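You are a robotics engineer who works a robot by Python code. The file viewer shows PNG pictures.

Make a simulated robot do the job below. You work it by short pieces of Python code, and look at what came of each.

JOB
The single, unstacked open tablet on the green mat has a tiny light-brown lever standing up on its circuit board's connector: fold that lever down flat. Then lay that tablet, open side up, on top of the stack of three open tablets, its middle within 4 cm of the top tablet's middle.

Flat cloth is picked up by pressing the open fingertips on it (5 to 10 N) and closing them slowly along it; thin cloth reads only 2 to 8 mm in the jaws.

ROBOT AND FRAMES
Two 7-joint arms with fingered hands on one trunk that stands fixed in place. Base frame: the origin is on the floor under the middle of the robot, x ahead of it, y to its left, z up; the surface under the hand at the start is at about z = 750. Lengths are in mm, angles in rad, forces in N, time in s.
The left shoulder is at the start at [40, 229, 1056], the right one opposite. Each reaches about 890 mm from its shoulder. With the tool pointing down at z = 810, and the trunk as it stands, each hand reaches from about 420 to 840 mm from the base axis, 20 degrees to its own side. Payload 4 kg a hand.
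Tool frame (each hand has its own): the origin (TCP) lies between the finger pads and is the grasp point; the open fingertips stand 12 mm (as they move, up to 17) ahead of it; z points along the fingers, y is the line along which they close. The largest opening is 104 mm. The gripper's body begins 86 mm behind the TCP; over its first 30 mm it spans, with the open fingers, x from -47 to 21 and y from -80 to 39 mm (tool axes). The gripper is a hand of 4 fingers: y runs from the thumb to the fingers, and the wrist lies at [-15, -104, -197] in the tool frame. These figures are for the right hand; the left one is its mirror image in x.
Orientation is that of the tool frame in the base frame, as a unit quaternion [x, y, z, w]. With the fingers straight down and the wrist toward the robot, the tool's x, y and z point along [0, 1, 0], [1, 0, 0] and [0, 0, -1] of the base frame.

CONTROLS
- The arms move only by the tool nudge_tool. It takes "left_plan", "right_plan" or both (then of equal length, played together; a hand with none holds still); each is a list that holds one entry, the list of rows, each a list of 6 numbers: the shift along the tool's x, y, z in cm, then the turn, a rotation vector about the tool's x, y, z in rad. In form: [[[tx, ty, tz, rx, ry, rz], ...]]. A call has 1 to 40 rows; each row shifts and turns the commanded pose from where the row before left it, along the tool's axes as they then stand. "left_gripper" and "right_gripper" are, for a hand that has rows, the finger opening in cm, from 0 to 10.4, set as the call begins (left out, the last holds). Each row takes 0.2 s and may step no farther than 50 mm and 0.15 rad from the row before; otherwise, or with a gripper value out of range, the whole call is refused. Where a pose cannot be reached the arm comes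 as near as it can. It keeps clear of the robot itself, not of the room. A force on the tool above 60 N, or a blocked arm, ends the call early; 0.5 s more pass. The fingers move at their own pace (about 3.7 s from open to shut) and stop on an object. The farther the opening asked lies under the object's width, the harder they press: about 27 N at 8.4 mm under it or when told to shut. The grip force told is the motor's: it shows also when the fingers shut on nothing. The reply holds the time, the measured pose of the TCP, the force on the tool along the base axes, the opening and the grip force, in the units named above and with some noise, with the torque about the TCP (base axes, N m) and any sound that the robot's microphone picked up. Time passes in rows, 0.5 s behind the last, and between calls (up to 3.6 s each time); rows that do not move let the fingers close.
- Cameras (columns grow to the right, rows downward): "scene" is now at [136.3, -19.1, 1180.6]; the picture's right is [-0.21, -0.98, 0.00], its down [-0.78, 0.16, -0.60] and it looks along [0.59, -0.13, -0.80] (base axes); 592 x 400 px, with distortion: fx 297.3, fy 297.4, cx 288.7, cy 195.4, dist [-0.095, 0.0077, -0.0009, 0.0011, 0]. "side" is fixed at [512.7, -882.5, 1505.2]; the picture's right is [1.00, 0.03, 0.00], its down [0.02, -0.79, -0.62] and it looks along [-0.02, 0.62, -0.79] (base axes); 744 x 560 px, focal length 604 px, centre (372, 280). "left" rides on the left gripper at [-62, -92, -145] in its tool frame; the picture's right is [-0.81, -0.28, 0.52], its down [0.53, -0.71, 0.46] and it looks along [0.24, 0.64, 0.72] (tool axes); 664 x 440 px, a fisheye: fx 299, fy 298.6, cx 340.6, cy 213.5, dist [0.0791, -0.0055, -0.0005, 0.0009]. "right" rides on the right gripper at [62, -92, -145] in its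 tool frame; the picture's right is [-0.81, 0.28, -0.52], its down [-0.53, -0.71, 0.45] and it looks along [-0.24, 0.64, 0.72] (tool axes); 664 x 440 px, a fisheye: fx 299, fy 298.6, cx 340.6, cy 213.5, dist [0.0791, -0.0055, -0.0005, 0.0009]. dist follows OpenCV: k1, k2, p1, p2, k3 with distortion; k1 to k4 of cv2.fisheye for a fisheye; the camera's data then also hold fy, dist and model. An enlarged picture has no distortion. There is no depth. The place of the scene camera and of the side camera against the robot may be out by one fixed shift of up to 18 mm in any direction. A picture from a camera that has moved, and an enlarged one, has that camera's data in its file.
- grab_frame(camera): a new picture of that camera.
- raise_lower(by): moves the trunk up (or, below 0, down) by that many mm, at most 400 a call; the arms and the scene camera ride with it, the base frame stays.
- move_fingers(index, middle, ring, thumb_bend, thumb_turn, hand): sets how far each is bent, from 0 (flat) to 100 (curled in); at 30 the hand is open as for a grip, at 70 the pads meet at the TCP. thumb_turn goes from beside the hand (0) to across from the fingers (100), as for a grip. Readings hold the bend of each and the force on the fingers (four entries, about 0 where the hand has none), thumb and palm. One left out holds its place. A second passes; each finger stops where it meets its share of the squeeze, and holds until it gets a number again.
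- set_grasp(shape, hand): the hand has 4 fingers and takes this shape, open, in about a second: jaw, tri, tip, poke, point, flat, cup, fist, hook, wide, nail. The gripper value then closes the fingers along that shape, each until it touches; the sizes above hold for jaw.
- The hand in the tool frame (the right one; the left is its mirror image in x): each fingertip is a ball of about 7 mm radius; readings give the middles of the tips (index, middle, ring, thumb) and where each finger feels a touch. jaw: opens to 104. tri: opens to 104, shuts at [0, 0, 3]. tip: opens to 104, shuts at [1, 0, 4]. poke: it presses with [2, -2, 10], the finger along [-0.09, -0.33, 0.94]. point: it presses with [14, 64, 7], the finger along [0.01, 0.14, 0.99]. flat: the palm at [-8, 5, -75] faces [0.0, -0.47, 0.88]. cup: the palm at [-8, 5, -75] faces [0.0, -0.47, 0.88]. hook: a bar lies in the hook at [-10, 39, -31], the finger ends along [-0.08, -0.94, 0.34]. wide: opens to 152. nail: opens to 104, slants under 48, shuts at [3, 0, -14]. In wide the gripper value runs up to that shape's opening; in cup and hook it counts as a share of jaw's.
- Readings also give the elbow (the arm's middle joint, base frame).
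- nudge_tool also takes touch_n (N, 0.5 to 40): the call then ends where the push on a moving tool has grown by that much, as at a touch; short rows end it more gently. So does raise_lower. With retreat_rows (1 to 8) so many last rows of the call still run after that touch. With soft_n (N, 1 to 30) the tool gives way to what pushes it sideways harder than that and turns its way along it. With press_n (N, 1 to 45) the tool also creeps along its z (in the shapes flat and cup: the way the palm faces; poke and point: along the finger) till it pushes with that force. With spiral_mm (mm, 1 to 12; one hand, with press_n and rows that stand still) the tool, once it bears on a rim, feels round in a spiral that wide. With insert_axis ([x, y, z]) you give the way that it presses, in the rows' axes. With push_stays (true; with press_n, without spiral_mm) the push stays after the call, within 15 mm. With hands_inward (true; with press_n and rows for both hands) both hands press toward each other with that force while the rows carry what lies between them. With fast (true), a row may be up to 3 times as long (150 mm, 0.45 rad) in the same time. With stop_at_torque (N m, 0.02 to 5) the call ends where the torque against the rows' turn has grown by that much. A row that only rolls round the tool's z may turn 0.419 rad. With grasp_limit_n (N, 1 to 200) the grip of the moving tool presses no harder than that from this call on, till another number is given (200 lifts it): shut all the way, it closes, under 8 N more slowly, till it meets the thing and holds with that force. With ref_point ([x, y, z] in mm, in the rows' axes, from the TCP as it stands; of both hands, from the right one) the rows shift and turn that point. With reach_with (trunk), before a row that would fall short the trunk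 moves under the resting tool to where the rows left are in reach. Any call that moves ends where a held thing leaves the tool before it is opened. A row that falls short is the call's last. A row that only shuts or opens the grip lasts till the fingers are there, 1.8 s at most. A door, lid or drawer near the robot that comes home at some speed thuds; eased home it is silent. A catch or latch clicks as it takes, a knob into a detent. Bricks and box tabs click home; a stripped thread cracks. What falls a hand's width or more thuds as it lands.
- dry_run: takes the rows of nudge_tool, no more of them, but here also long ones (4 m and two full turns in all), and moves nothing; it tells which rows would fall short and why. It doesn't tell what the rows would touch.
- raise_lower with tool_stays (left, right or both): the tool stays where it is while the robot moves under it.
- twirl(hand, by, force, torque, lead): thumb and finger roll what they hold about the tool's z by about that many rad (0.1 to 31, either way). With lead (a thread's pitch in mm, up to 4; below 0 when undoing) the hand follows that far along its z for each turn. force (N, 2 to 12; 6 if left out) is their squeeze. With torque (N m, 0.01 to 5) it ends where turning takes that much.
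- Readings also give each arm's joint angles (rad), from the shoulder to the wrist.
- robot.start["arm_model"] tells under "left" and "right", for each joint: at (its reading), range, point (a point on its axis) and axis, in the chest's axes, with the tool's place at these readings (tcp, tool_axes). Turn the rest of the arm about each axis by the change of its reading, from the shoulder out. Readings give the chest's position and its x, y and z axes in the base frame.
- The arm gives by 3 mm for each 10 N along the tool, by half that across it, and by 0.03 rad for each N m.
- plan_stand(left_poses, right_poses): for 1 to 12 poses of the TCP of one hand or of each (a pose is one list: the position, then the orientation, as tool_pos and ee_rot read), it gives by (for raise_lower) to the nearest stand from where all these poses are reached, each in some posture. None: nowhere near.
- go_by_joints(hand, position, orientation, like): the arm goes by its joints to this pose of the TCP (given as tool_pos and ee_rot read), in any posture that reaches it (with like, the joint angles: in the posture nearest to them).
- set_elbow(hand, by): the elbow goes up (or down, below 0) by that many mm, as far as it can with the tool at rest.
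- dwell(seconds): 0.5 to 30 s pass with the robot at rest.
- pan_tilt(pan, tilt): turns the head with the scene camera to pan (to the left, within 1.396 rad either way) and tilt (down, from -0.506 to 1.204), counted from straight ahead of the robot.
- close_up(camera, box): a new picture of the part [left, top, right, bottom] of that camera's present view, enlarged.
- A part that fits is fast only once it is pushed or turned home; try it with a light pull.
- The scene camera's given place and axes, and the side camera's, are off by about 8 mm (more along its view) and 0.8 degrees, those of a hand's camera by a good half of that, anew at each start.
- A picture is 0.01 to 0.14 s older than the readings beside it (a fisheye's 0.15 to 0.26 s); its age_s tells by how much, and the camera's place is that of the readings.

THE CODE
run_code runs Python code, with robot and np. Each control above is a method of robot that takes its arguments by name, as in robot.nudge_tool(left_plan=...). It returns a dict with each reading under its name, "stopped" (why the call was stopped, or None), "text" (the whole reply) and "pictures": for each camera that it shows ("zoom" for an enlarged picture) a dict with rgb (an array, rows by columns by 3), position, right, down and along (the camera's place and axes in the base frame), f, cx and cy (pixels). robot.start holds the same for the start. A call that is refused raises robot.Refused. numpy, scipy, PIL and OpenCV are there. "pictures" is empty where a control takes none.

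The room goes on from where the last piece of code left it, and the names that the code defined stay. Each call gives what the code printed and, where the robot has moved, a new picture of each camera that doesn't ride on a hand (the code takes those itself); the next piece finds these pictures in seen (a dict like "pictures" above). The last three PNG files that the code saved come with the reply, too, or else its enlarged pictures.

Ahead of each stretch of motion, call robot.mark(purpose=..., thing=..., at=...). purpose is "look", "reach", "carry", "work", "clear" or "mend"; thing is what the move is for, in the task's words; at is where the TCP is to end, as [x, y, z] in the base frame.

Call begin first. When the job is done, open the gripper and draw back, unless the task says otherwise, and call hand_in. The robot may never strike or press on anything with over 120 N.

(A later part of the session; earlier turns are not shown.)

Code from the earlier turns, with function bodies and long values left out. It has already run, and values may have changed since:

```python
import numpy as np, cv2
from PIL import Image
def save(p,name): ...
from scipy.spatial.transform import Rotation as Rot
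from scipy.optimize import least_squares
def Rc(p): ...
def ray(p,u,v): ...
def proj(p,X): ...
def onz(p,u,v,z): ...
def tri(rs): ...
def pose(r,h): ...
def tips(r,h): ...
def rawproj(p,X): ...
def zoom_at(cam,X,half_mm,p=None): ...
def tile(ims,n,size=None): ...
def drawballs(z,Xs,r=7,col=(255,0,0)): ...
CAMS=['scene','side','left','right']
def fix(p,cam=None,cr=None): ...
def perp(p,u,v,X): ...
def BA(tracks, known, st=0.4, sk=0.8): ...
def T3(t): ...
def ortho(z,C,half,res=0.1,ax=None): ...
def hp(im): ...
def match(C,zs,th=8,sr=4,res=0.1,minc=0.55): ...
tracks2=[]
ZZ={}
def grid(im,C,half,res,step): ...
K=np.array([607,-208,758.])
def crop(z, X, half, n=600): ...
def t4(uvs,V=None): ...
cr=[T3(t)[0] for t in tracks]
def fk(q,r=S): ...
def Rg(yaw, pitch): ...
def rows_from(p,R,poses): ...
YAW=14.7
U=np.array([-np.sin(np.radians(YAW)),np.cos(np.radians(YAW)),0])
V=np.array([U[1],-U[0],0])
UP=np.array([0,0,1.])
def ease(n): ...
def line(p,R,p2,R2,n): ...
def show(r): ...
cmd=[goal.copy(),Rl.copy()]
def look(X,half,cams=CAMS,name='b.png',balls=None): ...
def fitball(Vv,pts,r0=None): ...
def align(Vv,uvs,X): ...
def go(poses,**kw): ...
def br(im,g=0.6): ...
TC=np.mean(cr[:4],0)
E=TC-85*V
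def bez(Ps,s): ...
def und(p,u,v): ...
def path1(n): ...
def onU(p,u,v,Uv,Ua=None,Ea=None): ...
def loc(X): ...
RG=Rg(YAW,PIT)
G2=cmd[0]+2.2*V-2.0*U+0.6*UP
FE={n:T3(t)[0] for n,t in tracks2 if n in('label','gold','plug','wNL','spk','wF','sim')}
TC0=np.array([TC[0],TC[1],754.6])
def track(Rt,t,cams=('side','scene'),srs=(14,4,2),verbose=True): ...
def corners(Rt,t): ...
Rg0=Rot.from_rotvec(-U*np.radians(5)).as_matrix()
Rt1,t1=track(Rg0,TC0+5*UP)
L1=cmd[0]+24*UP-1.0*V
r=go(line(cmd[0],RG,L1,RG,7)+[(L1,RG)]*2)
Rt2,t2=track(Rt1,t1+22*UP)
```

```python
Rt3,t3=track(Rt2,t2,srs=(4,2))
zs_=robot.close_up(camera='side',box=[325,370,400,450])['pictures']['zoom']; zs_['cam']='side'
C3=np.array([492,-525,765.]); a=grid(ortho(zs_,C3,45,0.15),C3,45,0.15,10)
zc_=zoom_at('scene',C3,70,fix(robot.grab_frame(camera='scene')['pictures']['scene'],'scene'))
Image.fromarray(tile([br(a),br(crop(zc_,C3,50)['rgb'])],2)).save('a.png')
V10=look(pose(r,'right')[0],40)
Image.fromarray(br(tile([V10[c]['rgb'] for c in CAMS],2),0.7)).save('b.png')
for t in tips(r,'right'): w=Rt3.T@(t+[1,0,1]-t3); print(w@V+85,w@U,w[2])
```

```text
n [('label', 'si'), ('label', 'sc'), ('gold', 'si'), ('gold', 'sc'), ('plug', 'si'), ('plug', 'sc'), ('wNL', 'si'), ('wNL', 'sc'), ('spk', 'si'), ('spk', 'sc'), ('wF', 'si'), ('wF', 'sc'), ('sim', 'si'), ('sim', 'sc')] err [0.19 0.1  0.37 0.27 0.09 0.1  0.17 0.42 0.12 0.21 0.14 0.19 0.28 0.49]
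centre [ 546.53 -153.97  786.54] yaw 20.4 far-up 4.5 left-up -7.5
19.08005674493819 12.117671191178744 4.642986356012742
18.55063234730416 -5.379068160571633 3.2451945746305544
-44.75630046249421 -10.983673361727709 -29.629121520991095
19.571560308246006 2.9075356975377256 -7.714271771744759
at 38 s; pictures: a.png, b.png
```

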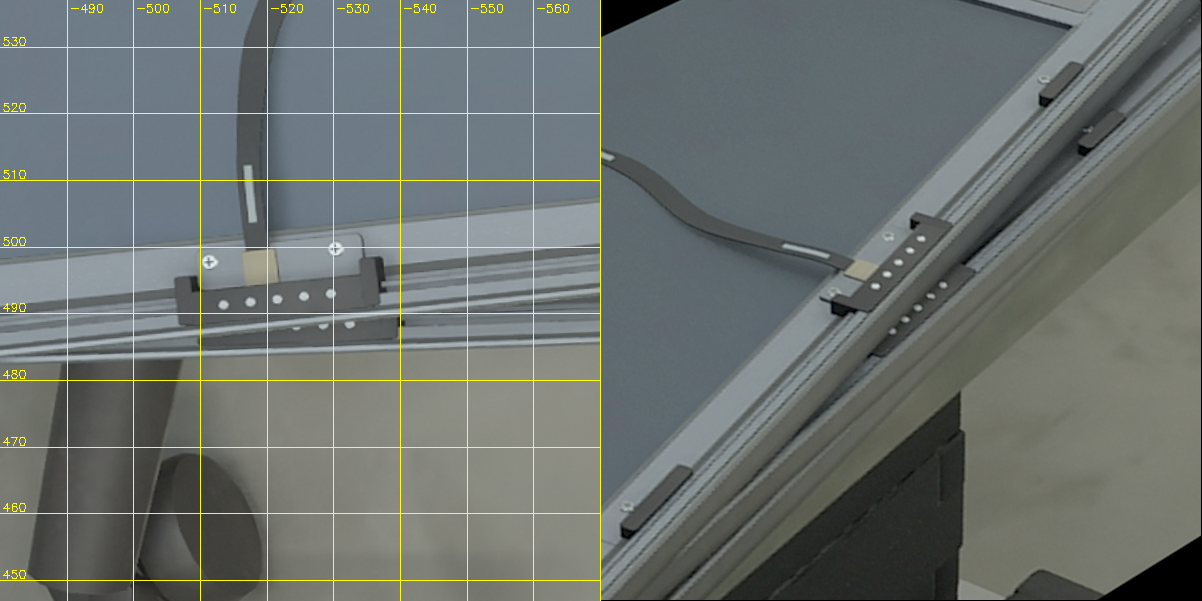

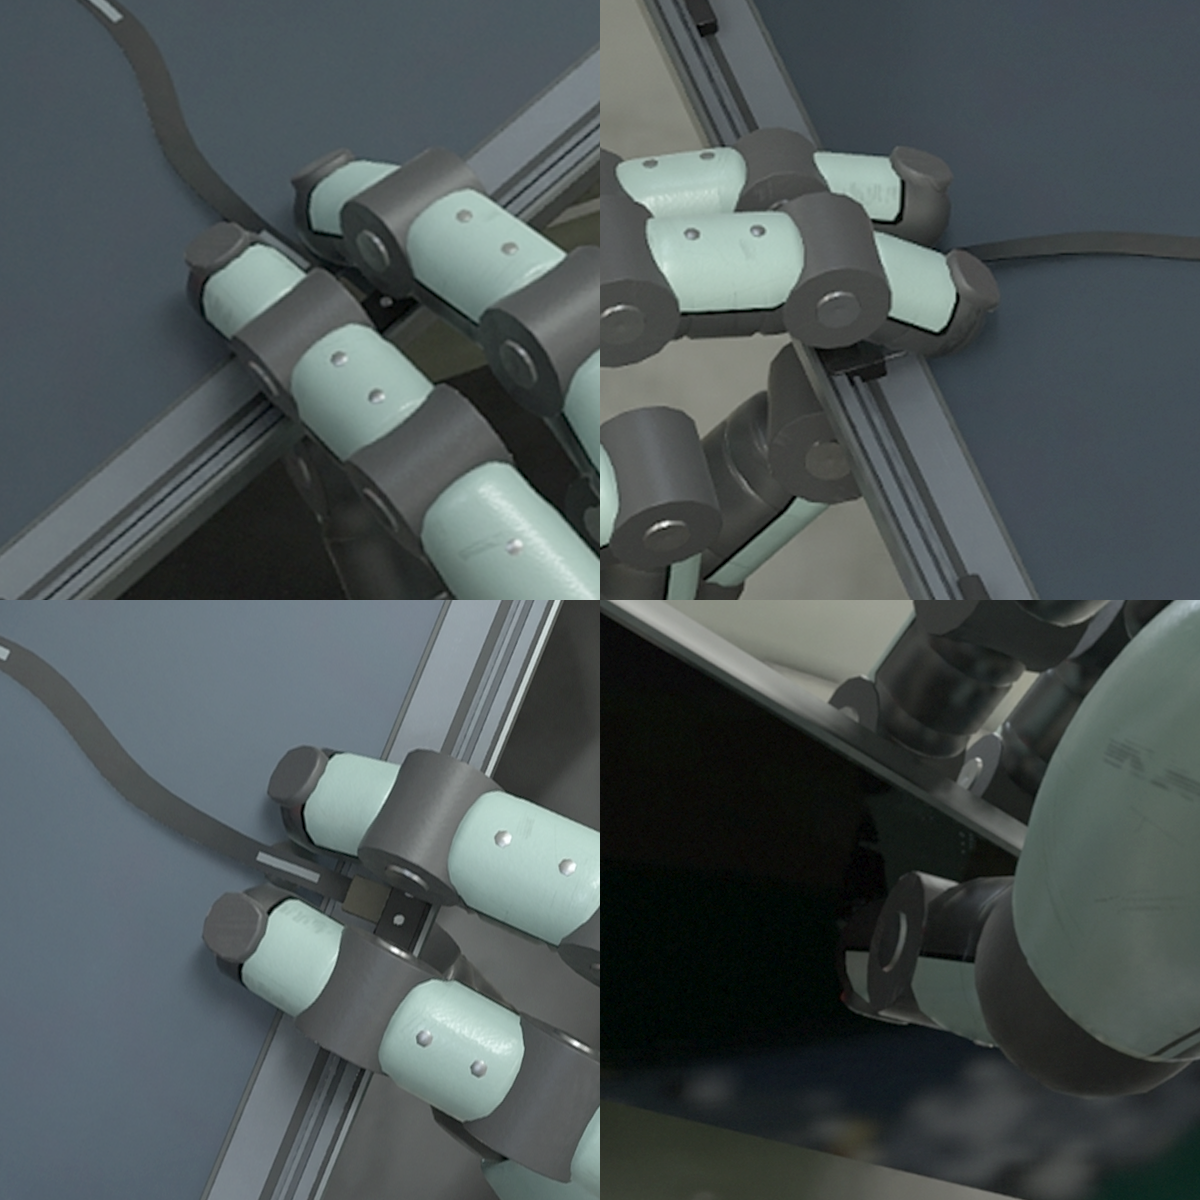

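```python
SC=np.mean(cr[5:],0); YS=5.9
Vs=np.array([np.cos(np.radians(YS)),np.sin(np.radians(YS)),0]); Us=np.array([-Vs[1],Vs[0],0])
Rtar=Rot.from_euler('z',YS-YAW,degrees=True).as_matrix()
ttar=np.array([SC[0],SC[1],775.5])-40*Vs
def hand_for(Rn,tn,Ro,to,c): D=Rn@Ro.T; return tn+D@(c[0]-to),D@c[1]
rv=Rot.from_matrix(Rtar@Rt3.T).as_rotvec(); th=ttar+16*UP
tp=[(Rot.from_rotvec(rv*min(1,s*1.25)).as_matrix()@Rt3,bez([t3,t3+[0,-50,48],th+[0,50,30],th],s)) for s in ease(20)]
ps=[hand_for(a,b,Rt3,t3,cmd) for a,b in tp]
for a,b in tp[::2]: c=corners(a,b); print(b,c[:,2],c[:,1].min().round())
d=robot.dry_run(right_plan=[rows_from(*cmd,ps+[hand_for(Rtar,ttar,Rt3,t3,cmd)])]); print(d['text'],ps[-1][0]+ps[-1][1]@[-15,-104,-197])
if d['text'].startswith('every row'):
    robot.mark(purpose='carry',thing='single open tablet',at=[float(a) for a in hand_for(Rtar,ttar,Rt3,t3,cmd)[0]])
    r=go(ps)
    Rt4,t4_=track(Rtar,th); print(corners(Rt4,t4_),th); print(tips(r,'right'))
    save(robot.close_up(camera='side',box=[270,305,510,525])['pictures']['zoom'],'a.png')
```

```text
[ 546.53 -155.09  787.57] [774.17 807.14 793.86 760.89] -304.0
[ 546.39 -165.39  794.62] [782.03 812.64 800.08 769.47] -314.0
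[ 545.64 -191.68  804.73] [793.55 819.99 808.78 782.33] -339.0
[ 543.91 -238.3   813.56] [804.11 825.16 815.85 794.79] -384.0
[ 541.25 -302.31  818.05] [810.44 825.45 818.48 803.47] -445.0
[ 538.23 -373.15  817.18] [811.31 820.19 815.86 806.98] -513.0
[ 535.58 -437.15  811.83] [807.46 810.63 809.01 805.84] -575.0
[ 533.84 -483.78  804.15] [800.55 800.55 800.55 800.55] -619.0
[ 533.09 -510.06  796.77] [793.17 793.17 793.17 793.17] -646.0
[ 532.95 -520.36  792.15] [788.55 788.55 788.55 788.55] -656.0
every row is in reach
right fingertips at the last pose, as now bent (base frame): [[464.0, -516.0, 777.0], [465.0, -534.0, 776.0], [402.0, -546.0, 744.0], [466.0, -525.0, 765.0]] [ 307.54 -519.83  628.21]
stopped None
t: 43.3
right_tool_pos: [462.2, -523.5, 786.9]
right_ee_rot: [0.448, 0.378, 0.599, 0.545]
right_force: [0.3, 0.6, -2.6]
right_ft_torque: [0.0, 0.2, 0.0]
right_finger_gap: 0.5
right_grip_force: 26.6
right_shape: tri
right_bend: [71.0, 71.0, 100.0, 69.0, 100.0]
right_finger forces: [14.7, 13.9, 0.0, 0.0, 28.6, 0.0]
right_fingertips: [[7.5, 4.8, 4.0], [-9.0, 4.6, 3.3], [-24.7, -4.8, -64.7], [-0.9, -7.2, 1.6]]
right_touch: [[7.7, 6.6, -5.1], [-8.9, -0.7, 2.1], -, [-2.0, -2.9, 3.6]]
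right_joint angles: [-0.133, 0.581, 0.093, 1.215, 0.574, 1.346, 0.325]
right_elbow: [34.0, -423.4, 771.0]
right joints allow a turn about the tool's z of: [5.061, -3.665]
chest position: [14.0, -0.5, 1054.7]
n [('label', 'si'), ('label', 'sc'), ('gold', 'si'), ('gold', 'sc'), ('plug', 'si'), ('plug', 'sc'), ('wNL', 'si'), ('wNL', 'sc'), ('spk', 'si'), ('spk', 'sc'), ('wF', 'si'), ('wF', 'sc'), ('sim', 'si'), ('sim', 'sc')] err [0.15 0.07 0.2  0.24 0.12 0.04 0.1  0.18 0.09 0.05 0.1  0.03 0.22 0.02]
centre [ 531.8  -525.78  790.43] yaw 0.8 far-up 1.7 left-up 6.5
[[ 614.61 -397.51  803.92]
 [ 619.09 -650.81  774.86]
 [ 449.18 -653.23  769.79]
 [ 444.71 -399.93  798.86]] [ 532.95 -521.49  791.5 ]
[[ 464.46 -516.78  793.61]
 [ 463.92 -533.1   791.14]
 [ 402.39 -545.14  759.08]
 [ 465.99 -523.59  780.51]]
at 43 s; pictures: scene, side, a.png
```

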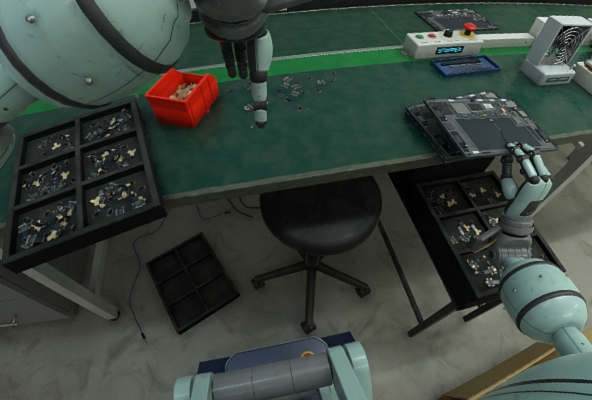

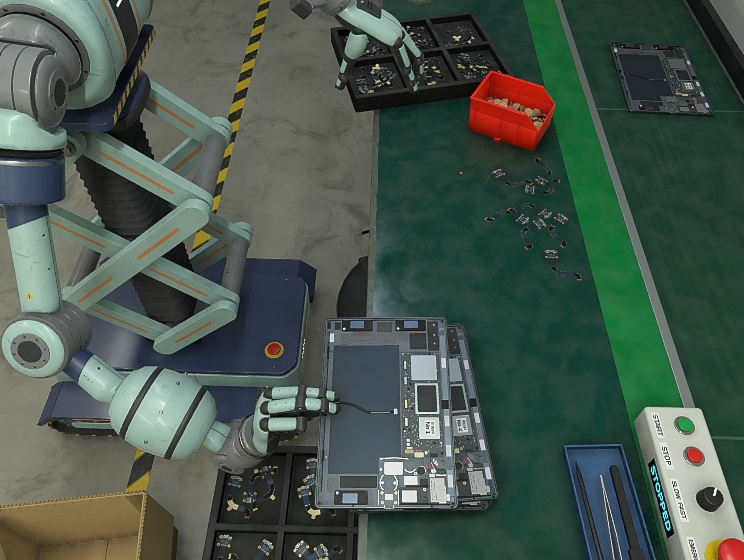

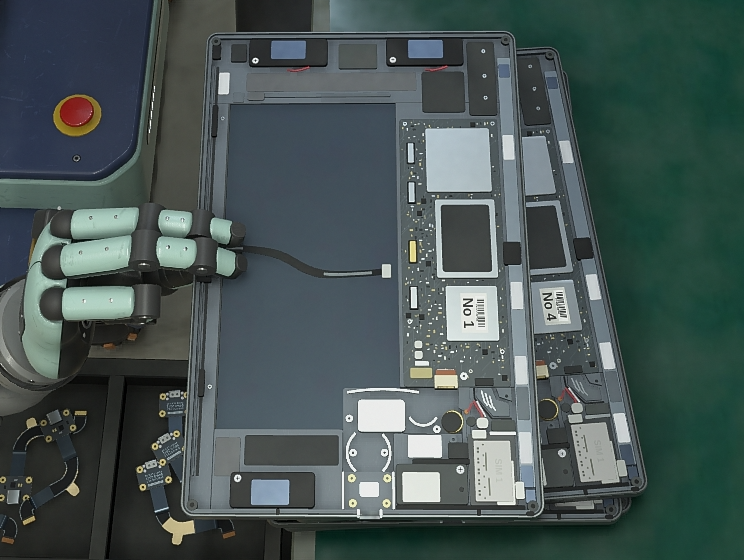

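```python
Rn=Rot.from_rotvec(-Vs*np.radians(2)+Us*np.radians(0.7)+UP*np.radians(1.5)).as_matrix()@cmd[1]
p1=cmd[0]-11.5*UP+[1.0,0.8,0]
ps=line(cmd[0],cmd[1],p1,Rn,9)[:-1]+[(p1-UP*0.45*k,Rn) for k in range(0,12)]
robot.mark(purpose='carry',thing='single open tablet',at=[float(a) for a in p1-3*UP])
r=go(ps,touch_n=3.6)
Rt5,t5=track(Rot.from_euler('z',-2,degrees=True).as_matrix()@Rtar,ttar); print(corners(Rt5,t5)); print(tips(r,'right'))
za=robot.close_up(camera='side',box=[270,305,510,525])['pictures']['zoom']; za['cam']='side'; save(za,'a.png')
print('stack corners should be at',proj(fix(za),cr[6]),proj(fix(za),cr[7]))
V11=look(pose(r,'right')[0]+[10,0,-5],45,cams=['scene','right'])
Image.fromarray(br(tile([V11[c]['rgb'] for c in V11],2),0.55)).save('b.png')
```

```text
stopped None
t: 47.5
right_tool_pos: [464.2, -521.8, 771.0]
right_ee_rot: [0.435, 0.397, 0.598, 0.544]
right_force: [1.2, -0.5, 0.9]
right_ft_torque: [-0.04, 0.14, -0.01]
right_finger_gap: 0.2
right_grip_force: 27.1
right_shape: tri
right_bend: [71.0, 71.0, 100.0, 69.0, 100.0]
right_finger forces: [14.2, 15.2, 0.0, 0.0, 25.5, 0.0]
right_fingertips: [[7.5, 4.8, 4.0], [-9.6, 5.5, 4.2], [-24.7, -4.8, -64.7], [-1.5, -6.3, 1.7]]
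right_touch: [[6.9, 5.0, -2.7], [-9.4, 0.3, 1.6], -, [-0.9, -1.6, 3.5]]
right_joint angles: [-0.094, 0.592, 0.058, 1.121, 0.536, 1.408, 0.361]
right_elbow: [43.4, -419.3, 768.7]
right joints allow a turn about the tool's z of: [5.061, -6.283]
chest position: [13.8, -0.3, 1054.7]
n [('label', 'si'), ('label', 'sc'), ('gold', 'si'), ('gold', 'sc'), ('plug', 'si'), ('plug', 'sc'), ('wNL', 'si'), ('wNL', 'sc'), ('spk', 'si'), ('spk', 'sc'), ('wF', 'si'), ('wF', 'sc'), ('sim', 'si'), ('sim', 'sc')] err [0.05 0.11 0.13 0.21 0.11 0.09 0.13 0.04 0.07 0.28 0.09 0.07 0.04 0.04]
centre [ 533.03 -522.08  777.48] yaw 3.2 far-up 2.6 left-up 0.2
[[ 610.85 -390.03  778.27]
 [ 625.11 -644.62  777.24]
 [ 455.55 -654.09  769.49]
 [ 441.29 -399.49  770.52]]
[[ 466.32 -514.77  777.44]
 [ 466.81 -531.86  776.65]
 [ 404.82 -546.04  744.43]
 [ 467.79 -522.7   765.42]]
stack corners should be at [549.26  55.8 ] [637.17 485.66]
at 48 s; pictures: scene, side, a.png, b.png
```

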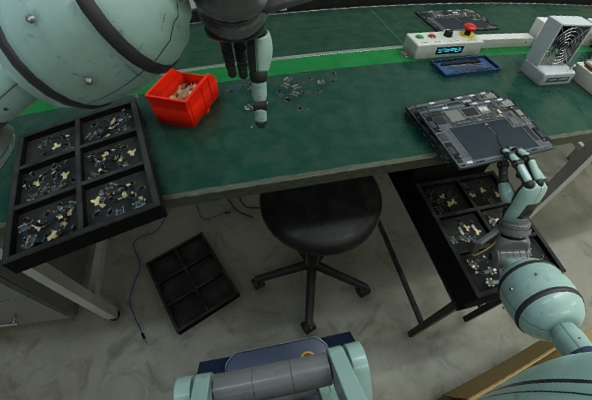

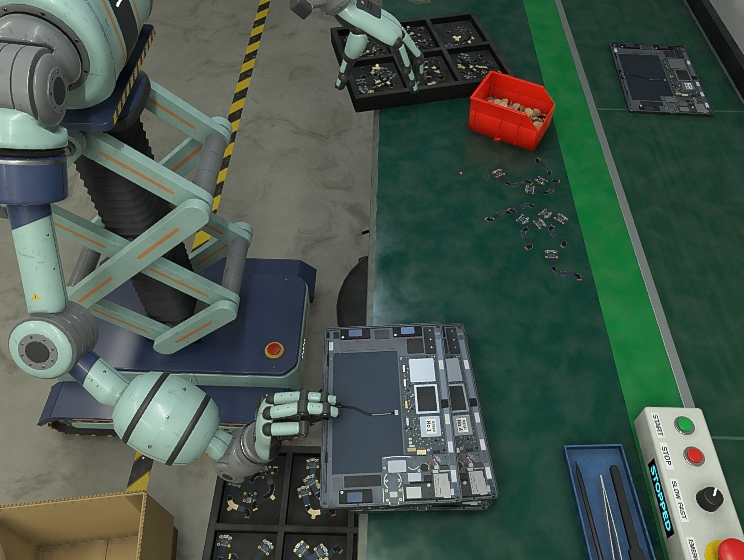

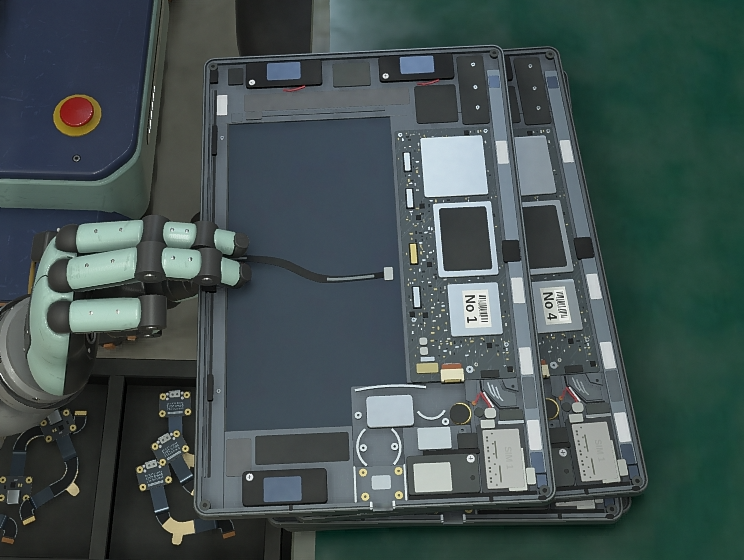

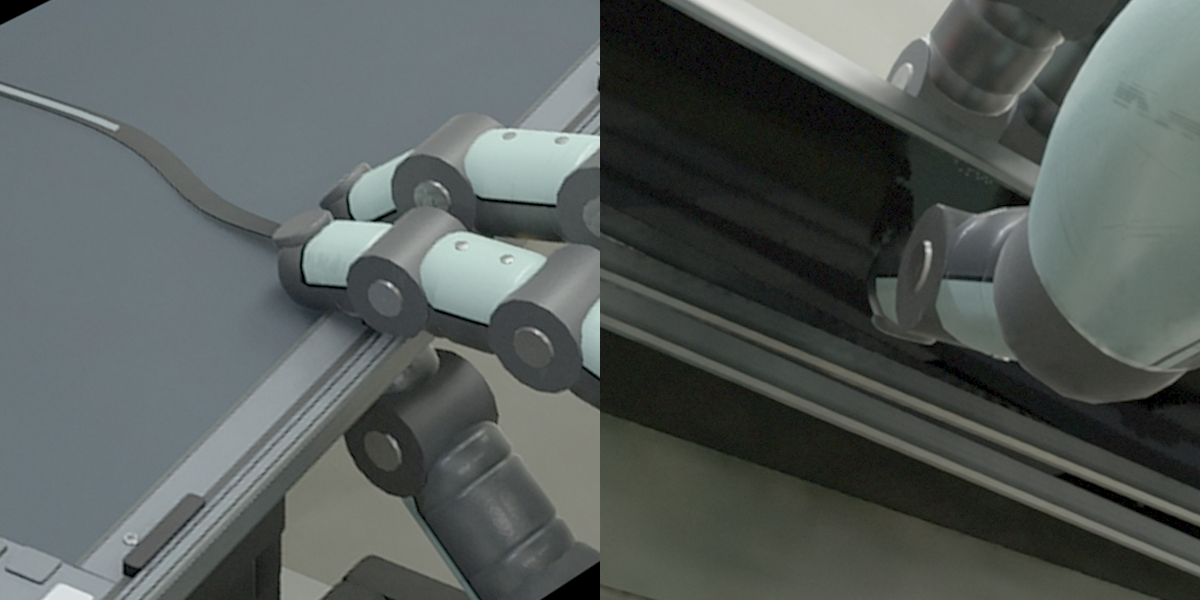

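```python
Rn2=Rot.from_rotvec(Us*np.radians(3.5)).as_matrix()@cmd[1]; p2=cmd[0]+1.2*UP
robot.mark(purpose='carry',thing='single open tablet',at=[float(a) for a in p2])
r=go(line(cmd[0],cmd[1],p2,Rn2,4))
Rt6,t6=track(Rt5,t5); print(corners(Rt6,t6))
E2=t6-85*(Rt6@V); E2[2]=0
RP=Rg(YS,92); PP=E2-19*Vs+753.5*UP
p0=cmd[0].copy(); rv=Rot.from_matrix(cmd[1].T@RP).as_rotvec()
pa=p0-3.5*Vs+0.8*UP
ps=[(p0-0.3*Vs,cmd[1]),(p0-1.5*Vs+0.3*UP,cmd[1]),(pa,cmd[1])]
n=10
for k in range(1,n+1):
    s=k/n; s=0.35*s*(2-s)+0.65*s*s*(3-2*s)
    ps.append((bez([pa,pa-26*Vs+1*UP,PP+(pa[2]-PP[2])*UP*0.8-2*Vs,PP],s),cmd[1]@Rot.from_rotvec(rv*s).as_matrix()))
ok=True
for k,(p,R) in enumerate(ps):
    op=min(30,28*0.2*(k+1)); f_=p+R@[0,op/2+7,4]; t_=p+R@[0,-op/2-7.5,4]
    print(k,'finger',((f_-E2)@Vs).round(1),f_[2].round(1),'thumb x,z',t_[[0,2]])
print(robot.dry_run(right_plan=[rows_from(*cmd,ps+[(PP+40*Vs,RP),(PP-20*Vs+30*UP,RP)])])['text'])
```

```text
stopped None
t: 48.5
right_tool_pos: [463.4, -523.6, 773.1]
right_ee_rot: [0.451, 0.416, 0.582, 0.533]
right_force: [0.6, 0.3, 0.7]
right_ft_torque: [-0.08, 0.16, -0.01]
right_finger_gap: 0.2
right_grip_force: 27.3
right_shape: tri
right_bend: [71.0, 71.0, 100.0, 69.0, 100.0]
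right_finger forces: [13.9, 15.2, 0.0, 0.1, 25.1, 0.0]
right_fingertips: [[7.5, 4.8, 4.0], [-9.6, 5.5, 4.2], [-24.7, -4.8, -64.7], [-1.5, -6.3, 1.7]]
right_touch: [[7.0, 3.8, -2.6], [-10.2, 0.8, 3.2], -, [-0.6, -1.5, 3.0]]
right_joint angles: [-0.148, 0.613, 0.073, 1.19, 0.545, 1.33, 0.339]
right_elbow: [28.9, -427.7, 772.8]
right joints allow a turn about the tool's z of: [5.061, -3.84]
chest position: [13.6, -0.2, 1054.7]
n [('label', 'si'), ('label', 'sc'), ('gold', 'si'), ('gold', 'sc'), ('plug', 'si'), ('plug', 'sc'), ('wNL', 'si'), ('wNL', 'sc'), ('spk', 'si'), ('spk', 'sc'), ('wF', 'si'), ('wF', 'sc'), ('sim', 'si'), ('sim', 'sc')] err [0.12 0.02 0.24 0.09 0.02 0.13 0.14 0.04 0.02 0.2  0.02 0.   0.11 0.08]
centre [ 533.12 -522.13  775.47] yaw 3.2 far-up 0.0 left-up 0.1
[[ 610.86 -390.07  772.13]
 [ 625.12 -644.67  771.68]
 [ 455.38 -654.18  771.61]
 [ 441.12 -399.58  772.06]]
0 finger 17.7 783.2 thumb x,z [470.45 763.71]
1 finger 15.8 786.2 thumb x,z [469.92 761.3 ]
2 finger 13.1 789.4 thumb x,z [468.59 759.09]
3 finger 6.5 792.2 thumb x,z [462.76 756.35]
4 finger -0.5 794.7 thumb x,z [456.06 753.18]
5 finger -6.6 794.8 thumb x,z [449.27 751.07]
6 finger -11.3 793.1 thumb x,z [443.4  749.09]
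7 finger -14.5 790.4 thumb x,z [439.05 746.22]
8 finger -16.2 786.9 thumb x,z [436.25 742.61]
9 finger -16.7 783.0 thumb x,z [434.76 738.65]
10 finger -16.4 779.4 thumb x,z [434.19 734.94]
11 finger -16.0 776.7 thumb x,z [434.09 732.2 ]
12 finger -15.8 775.6 thumb x,z [434.11 731.15]
every row is in reach
right fingertips at the last pose, as now bent (base frame): [[411.0, -523.0, 787.0], [414.0, -539.0, 787.0], [347.0, -562.0, 775.0], [411.0, -532.0, 775.0]]
at 48 s; pictures: scene, side, 353_zoom.png, 354_zoom.png, 355_zoom.png
```

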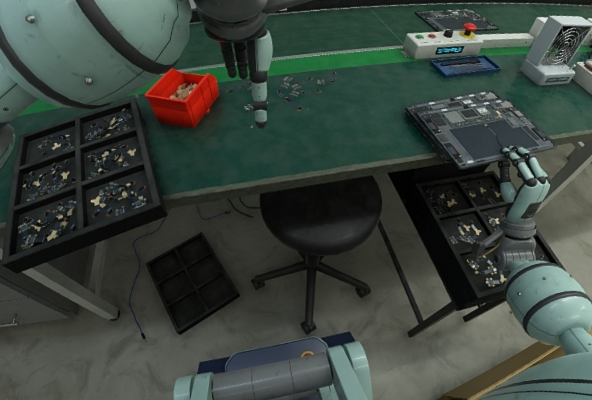

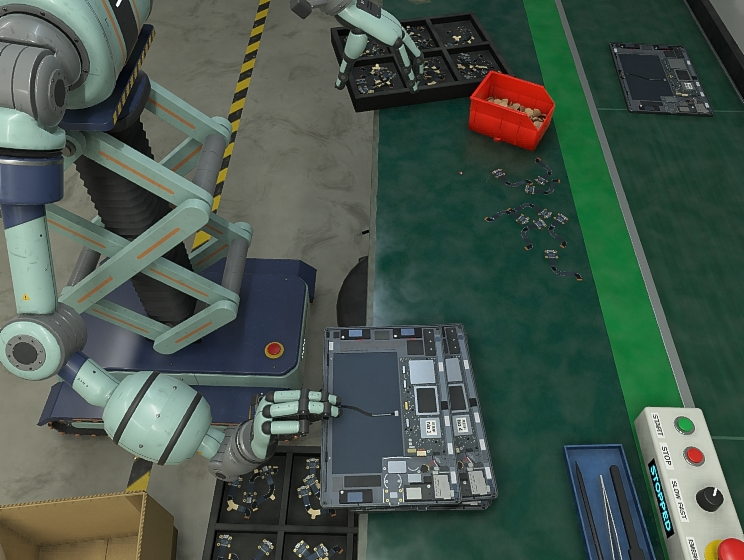

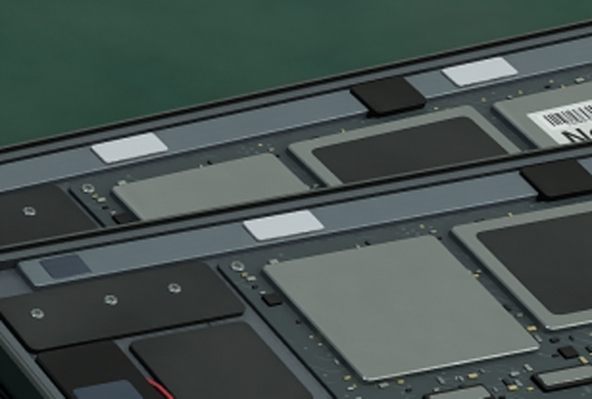

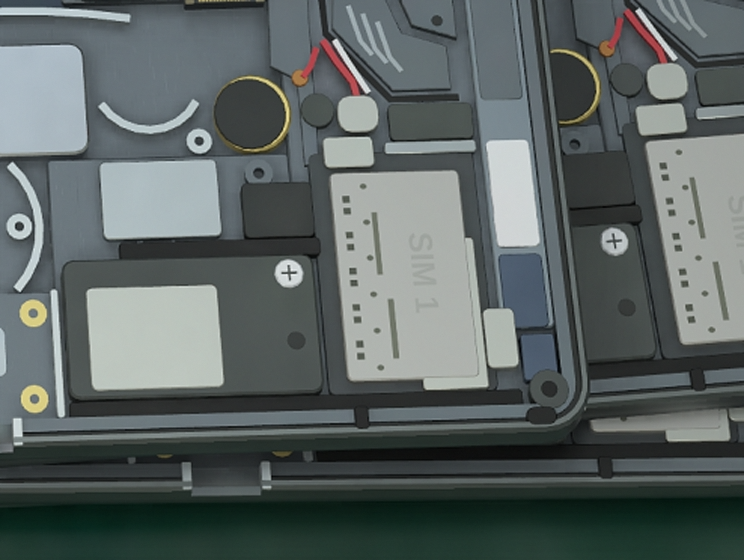

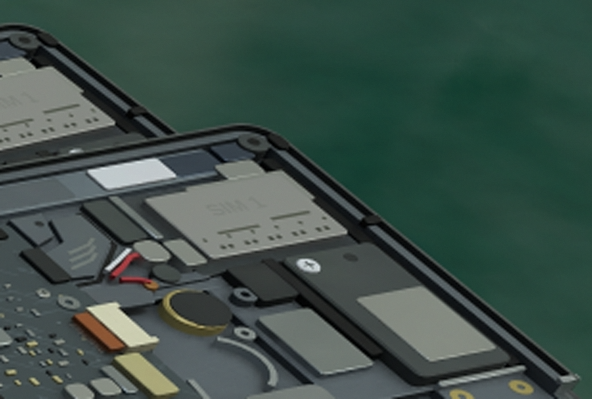

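```python
robot.mark(purpose='clear',thing='single open tablet',at=[float(a) for a in PP])
r=go(ps,right_gripper=3.0); print(tips(r,'right'))
Rt7,t7=track(Rt6,t6)
V12=look(E2-8*Vs+774*UP,35,cams=['scene','side','right'],balls=tips(r,'right'))
Image.fromarray(br(tile([drawballs(V12[c],tips(r,'right')) for c in V12],2),0.7)).save('b.png')
```

```text
stopped None
t: 52.7
right_tool_pos: [428.9, -527.7, 752.9]
right_ee_rot: [0.466, 0.511, 0.536, 0.484]
right_force: [-0.4, 0.3, 0.2]
right_ft_torque: [-0.01, 0.0, -0.01]
right_finger_gap: 30.1
right_grip_force: 0.0
right_shape: tri
right_bend: [58.0, 58.0, 95.0, 59.0, 100.0]
right_finger forces: [0.0, 0.1, 0.0, 0.1, 0.0, 0.1]
right_fingertips: [[8.0, 21.9, 4.7], [-9.1, 23.0, 3.5], [-24.8, -6.7, -55.7], [-0.1, -22.7, 2.8]]
right_joint angles: [-0.363, 0.731, 0.106, 1.299, 0.527, 1.239, 0.368]
right_elbow: [-22.7, -460.7, 805.4]
right joints allow a turn about the tool's z of: [1.396, -2.793]
chest position: [13.7, -0.4, 1054.7]
[[ 431.86 -519.48  775.02]
 [ 432.28 -536.63  775.99]
 [ 376.21 -557.71  743.67]
 [ 432.66 -527.32  730.34]]
n [('label', 'si'), ('label', 'sc'), ('gold', 'si'), ('gold', 'sc'), ('plug', 'si'), ('plug', 'sc'), ('wNL', 'si'), ('wNL', 'sc'), ('spk', 'si'), ('spk', 'sc'), ('wF', 'si'), ('wF', 'sc'), ('sim', 'si'), ('sim', 'sc')] err [0.01 0.22 0.2  0.11 0.02 0.1  0.04 0.05 0.02 0.1  0.12 0.11 0.01 0.1 ]
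centre [ 532.44 -522.28  775.48] yaw 3.4 far-up 0.0 left-up 0.1
at 53 s; pictures: scene, side, b.png
```

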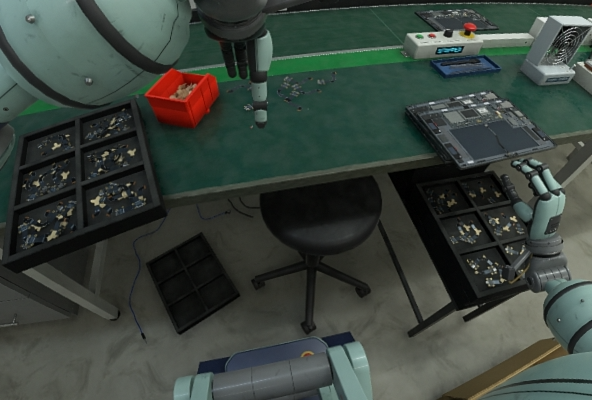

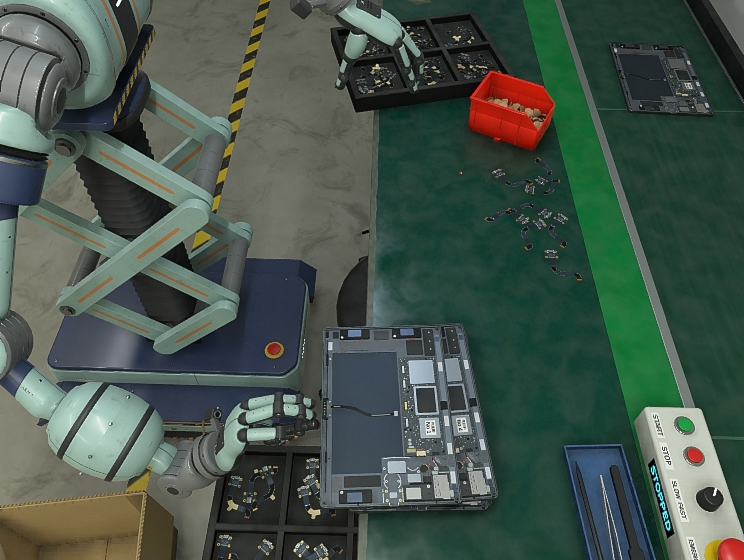

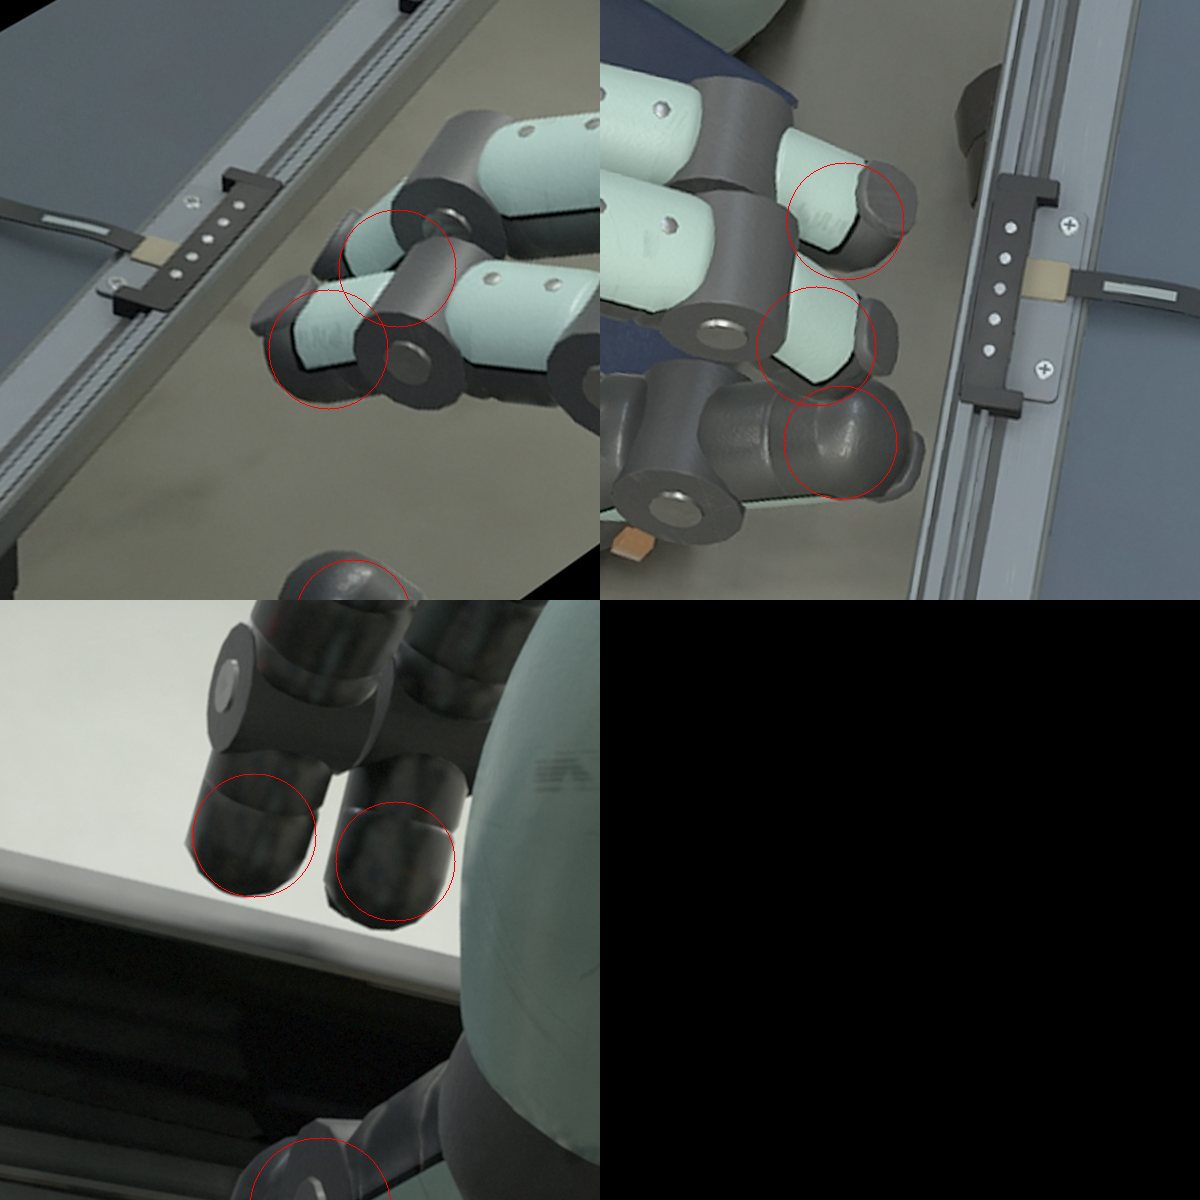

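```python
PE=cmd[0]+41*Vs-0.5*UP
robot.mark(purpose='work',thing='single open tablet on the stack',at=[float(a) for a in PE])
r=go(line(cmd[0],RP,PE,RP,16),touch_n=6); print(tips(r,'right'))
Rt8,t8=track(Rt7,t7+Vs*max(0,(cmd[0]-PP)@Vs-7)); print('offset',(t8-SC)@Vs,(t8-SC)@Us)
za=robot.close_up(camera='side',box=[270,305,510,525])['pictures']['zoom']; za['cam']='side'; save(za,'a.png')
save(robot.close_up(camera='scene',box=[395,80,555,175])['pictures']['zoom'],'b.png')
```

```text
stopped None
t: 56.4
right_tool_pos: [469.7, -523.1, 751.0]
right_ee_rot: [0.466, 0.511, 0.536, 0.484]
right_force: [0.2, 0.1, -0.6]
right_ft_torque: [-0.03, 0.0, -0.02]
right_finger_gap: 28.8
right_grip_force: 0.0
right_shape: tri
right_bend: [58.0, 58.0, 95.0, 59.0, 100.0]
right_finger forces: [0.1, 0.4, 0.0, 0.0, 0.1, 0.0]
right_fingertips: [[9.1, 21.7, 2.7], [-9.3, 22.0, 3.6], [-24.8, -6.7, -55.7], [-0.1, -22.7, 2.8]]
right_touch: [-, [-13.3, 20.0, 12.0], -, -]
right_joint angles: [-0.222, 0.721, 0.045, 1.223, 0.497, 1.201, 0.377]
right_elbow: [14.7, -457.2, 796.7]
right joints allow a turn about the tool's z of: [1.396, -2.793]
chest position: [13.7, -0.4, 1054.7]
[[ 470.58 -513.98  772.84]
 [ 473.24 -532.21  773.09]
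 [ 417.01 -553.11  741.77]
 [ 473.46 -522.72  728.44]]
n [('label', 'si'), ('label', 'sc'), ('gold', 'si'), ('gold', 'sc'), ('plug', 'si'), ('plug', 'sc'), ('wNL', 'si'), ('wNL', 'sc'), ('spk', 'si'), ('spk', 'sc'), ('wF', 'si'), ('wF', 'sc'), ('sim', 'si'), ('sim', 'sc')] err [0.02 0.1  0.23 0.3  0.02 0.12 0.03 0.02 0.03 0.19 0.11 0.03 0.03 0.03]
centre [ 567.28 -518.28  775.45] yaw 4.0 far-up 0.0 left-up 0.1
offset -5.526310601465585 -0.342752568395748
at 56 s; pictures: scene, side, a.png, b.png
```

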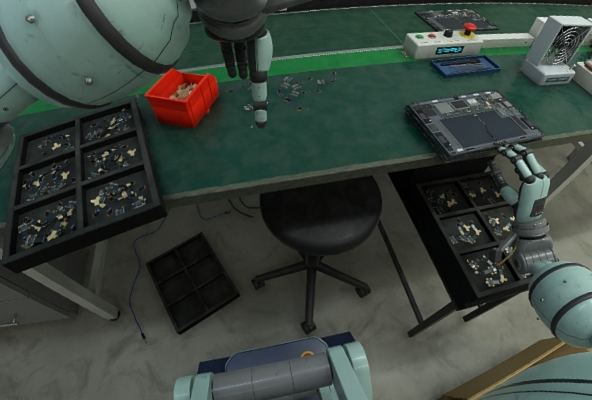

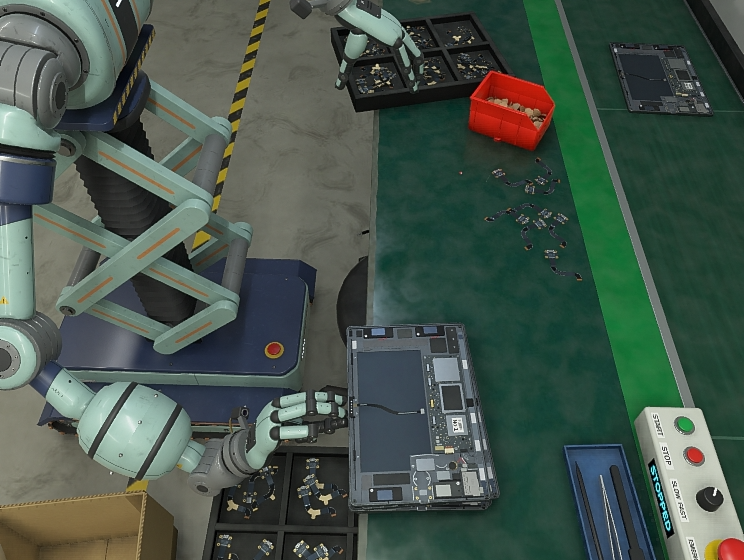

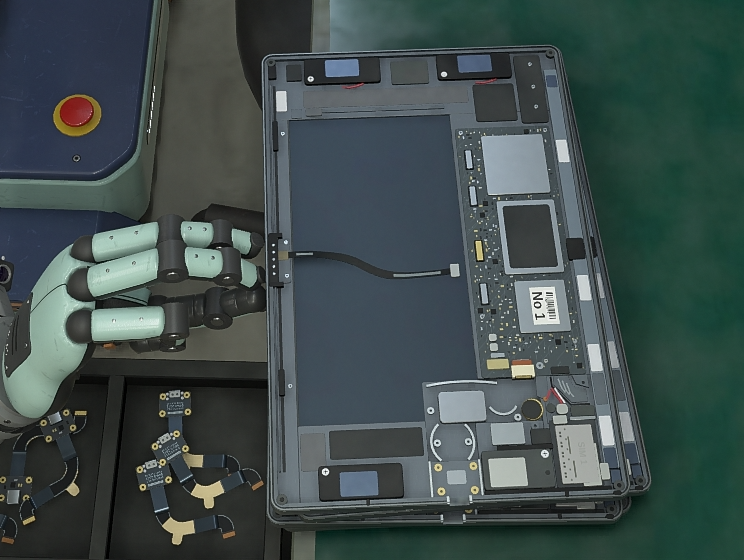

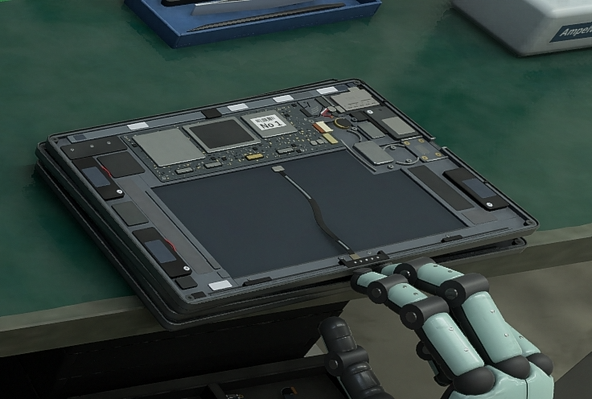

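```python
Q1=cmd[0]-25*Vs; Q2=cmd[0]-85*Vs+55*UP
robot.mark(purpose='clear',thing='single open tablet on the stack',at=[float(a) for a in Q2])
r=go(line(cmd[0],RP,Q1,RP,4))
r=go([(bez([Q1,Q1-40*Vs,Q2],s),Rg(YS,92-12*s)) for s in ease(11)],right_gripper=10.4)
Rt9,t9=track(Rt8,t8,srs=(6,2)); print('offset',(t9-SC)@Vs,(t9-SC)@Us)
za=robot.close_up(camera='side',box=[270,305,510,525])['pictures']['zoom']; za['cam']='side'; save(za,'a.png')
print('former top tablet corner now',onz(fix(za),640,484,769.3),'was',cr[7])
V13=look(t9+Rt9@(K-TC0),12,cams=['scene','side'])
```

```text
stopped None
t: 57.5
right_tool_pos: [445.4, -527.9, 751.5]
right_ee_rot: [0.465, 0.511, 0.537, 0.484]
right_force: [-1.0, 0.9, 1.1]
right_ft_torque: [0.0, 0.02, -0.05]
right_finger_gap: 28.6
right_grip_force: 0.1
right_shape: tri
right_bend: [58.0, 58.0, 95.0, 59.0, 100.0]
right_finger forces: [0.0, 0.1, 0.1, 0.0, 0.1, 0.0]
right_fingertips: [[9.1, 21.7, 2.7], [-9.3, 22.0, 3.6], [-24.8, -6.7, -55.7], [-0.1, -22.7, 2.8]]
right_joint angles: [-0.305, 0.726, 0.086, 1.269, 0.511, 1.222, 0.375]
right_elbow: [-8.2, -458.2, 801.9]
right joints allow a turn about the tool's z of: [1.396, -2.793]
chest position: [13.8, -0.4, 1054.7]
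stopped None
t: 60.2
right_tool_pos: [385.3, -534.3, 806.5]
right_ee_rot: [0.513, 0.566, 0.479, 0.432]
right_force: [0.6, -0.1, 0.0]
right_ft_torque: [-0.04, -0.01, 0.0]
right_finger_gap: 94.3
right_grip_force: 0.0
right_shape: tri
right_bend: [31.0, 30.0, 95.0, 35.0, 97.0]
right_finger forces: [0.0, 0.0, 0.0, 0.0, 0.0, 0.1]
right_fingertips: [[7.7, 59.4, 3.2], [-8.1, 59.5, 4.2], [-24.8, -6.7, -55.7], [-0.3, -58.9, 0.7]]
right_joint angles: [-0.819, 0.82, 0.417, 1.7, 0.642, 0.949, 0.337]
right_elbow: [-105.7, -487.8, 880.9]
right joints allow a turn about the tool's z of: [1.047, -4.014]
chest position: [14.2, -1.2, 1055.5]
n [('label', 'si'), ('label', 'sc'), ('gold', 'si'), ('gold', 'sc'), ('plug', 'si'), ('plug', 'sc'), ('wNL', 'si'), ('wNL', 'sc'), ('spk', 'si'), ('spk', 'sc'), ('wF', 'si'), ('wF', 'sc'), ('sim', 'si'), ('sim', 'sc')] err [0.05 0.09 0.17 0.26 0.1  0.17 0.14 0.04 0.1  0.09 0.15 0.1  0.05 0.08]
centre [ 567.44 -518.26  775.54] yaw 4.0 far-up -0.0 left-up 0.1
offset -5.3657092211735264 -0.3389668798784266
former top tablet corner now [ 666.53 -630.37  769.3 ] was [ 665.1 -631.2  769.3]
at 67 s; pictures: scene, side, a.png, b.png
```

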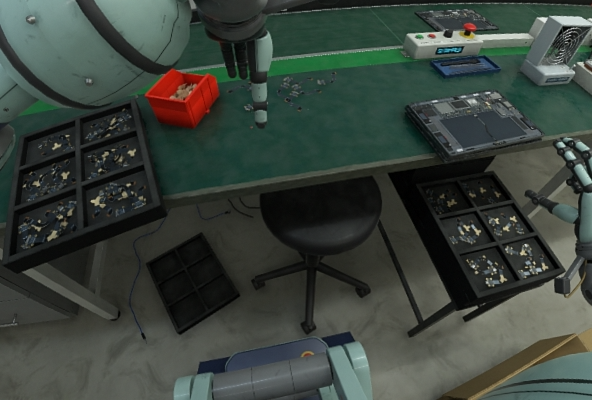

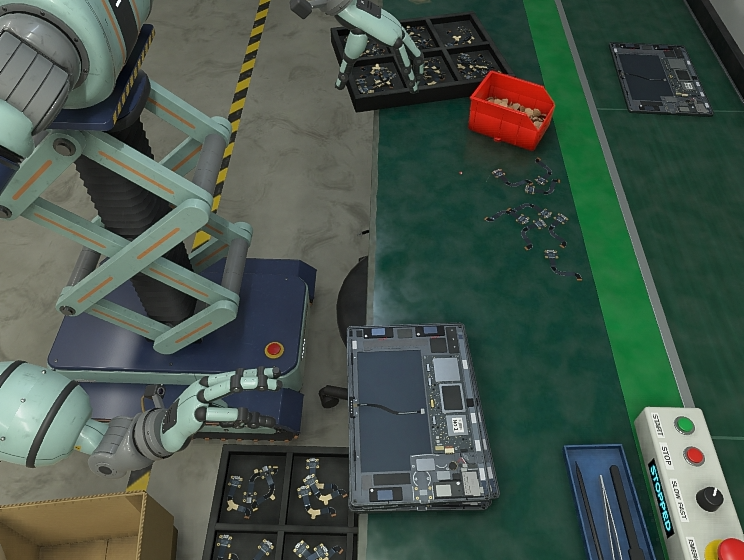

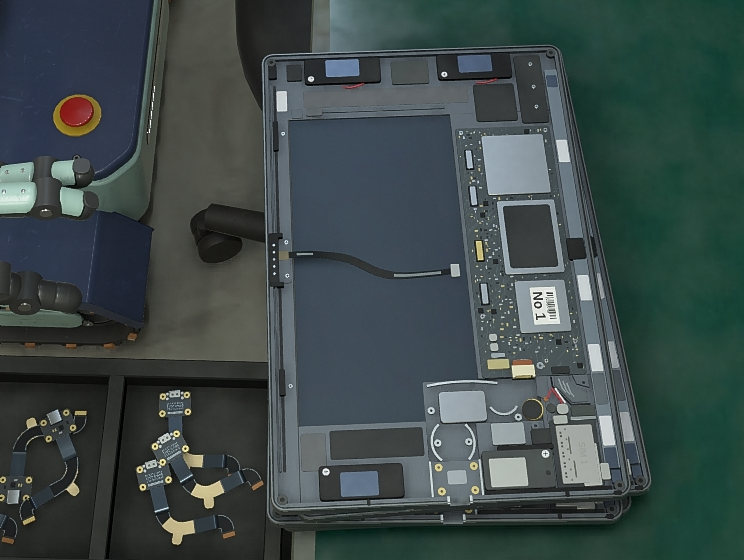

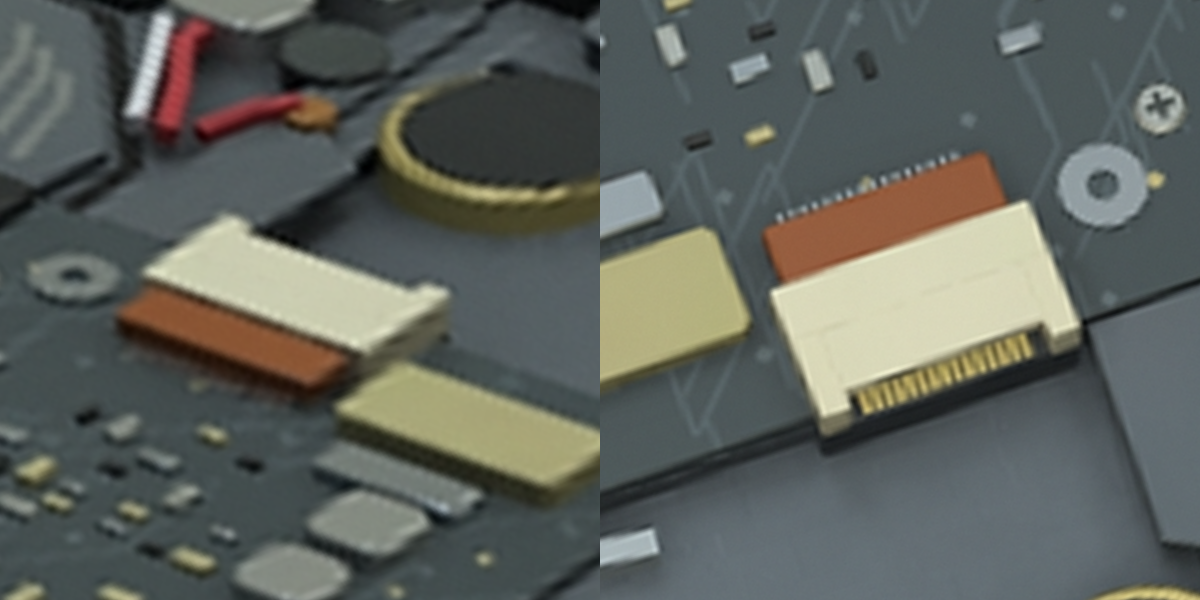

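Request:
hand_in()

```text
Handed in.
```

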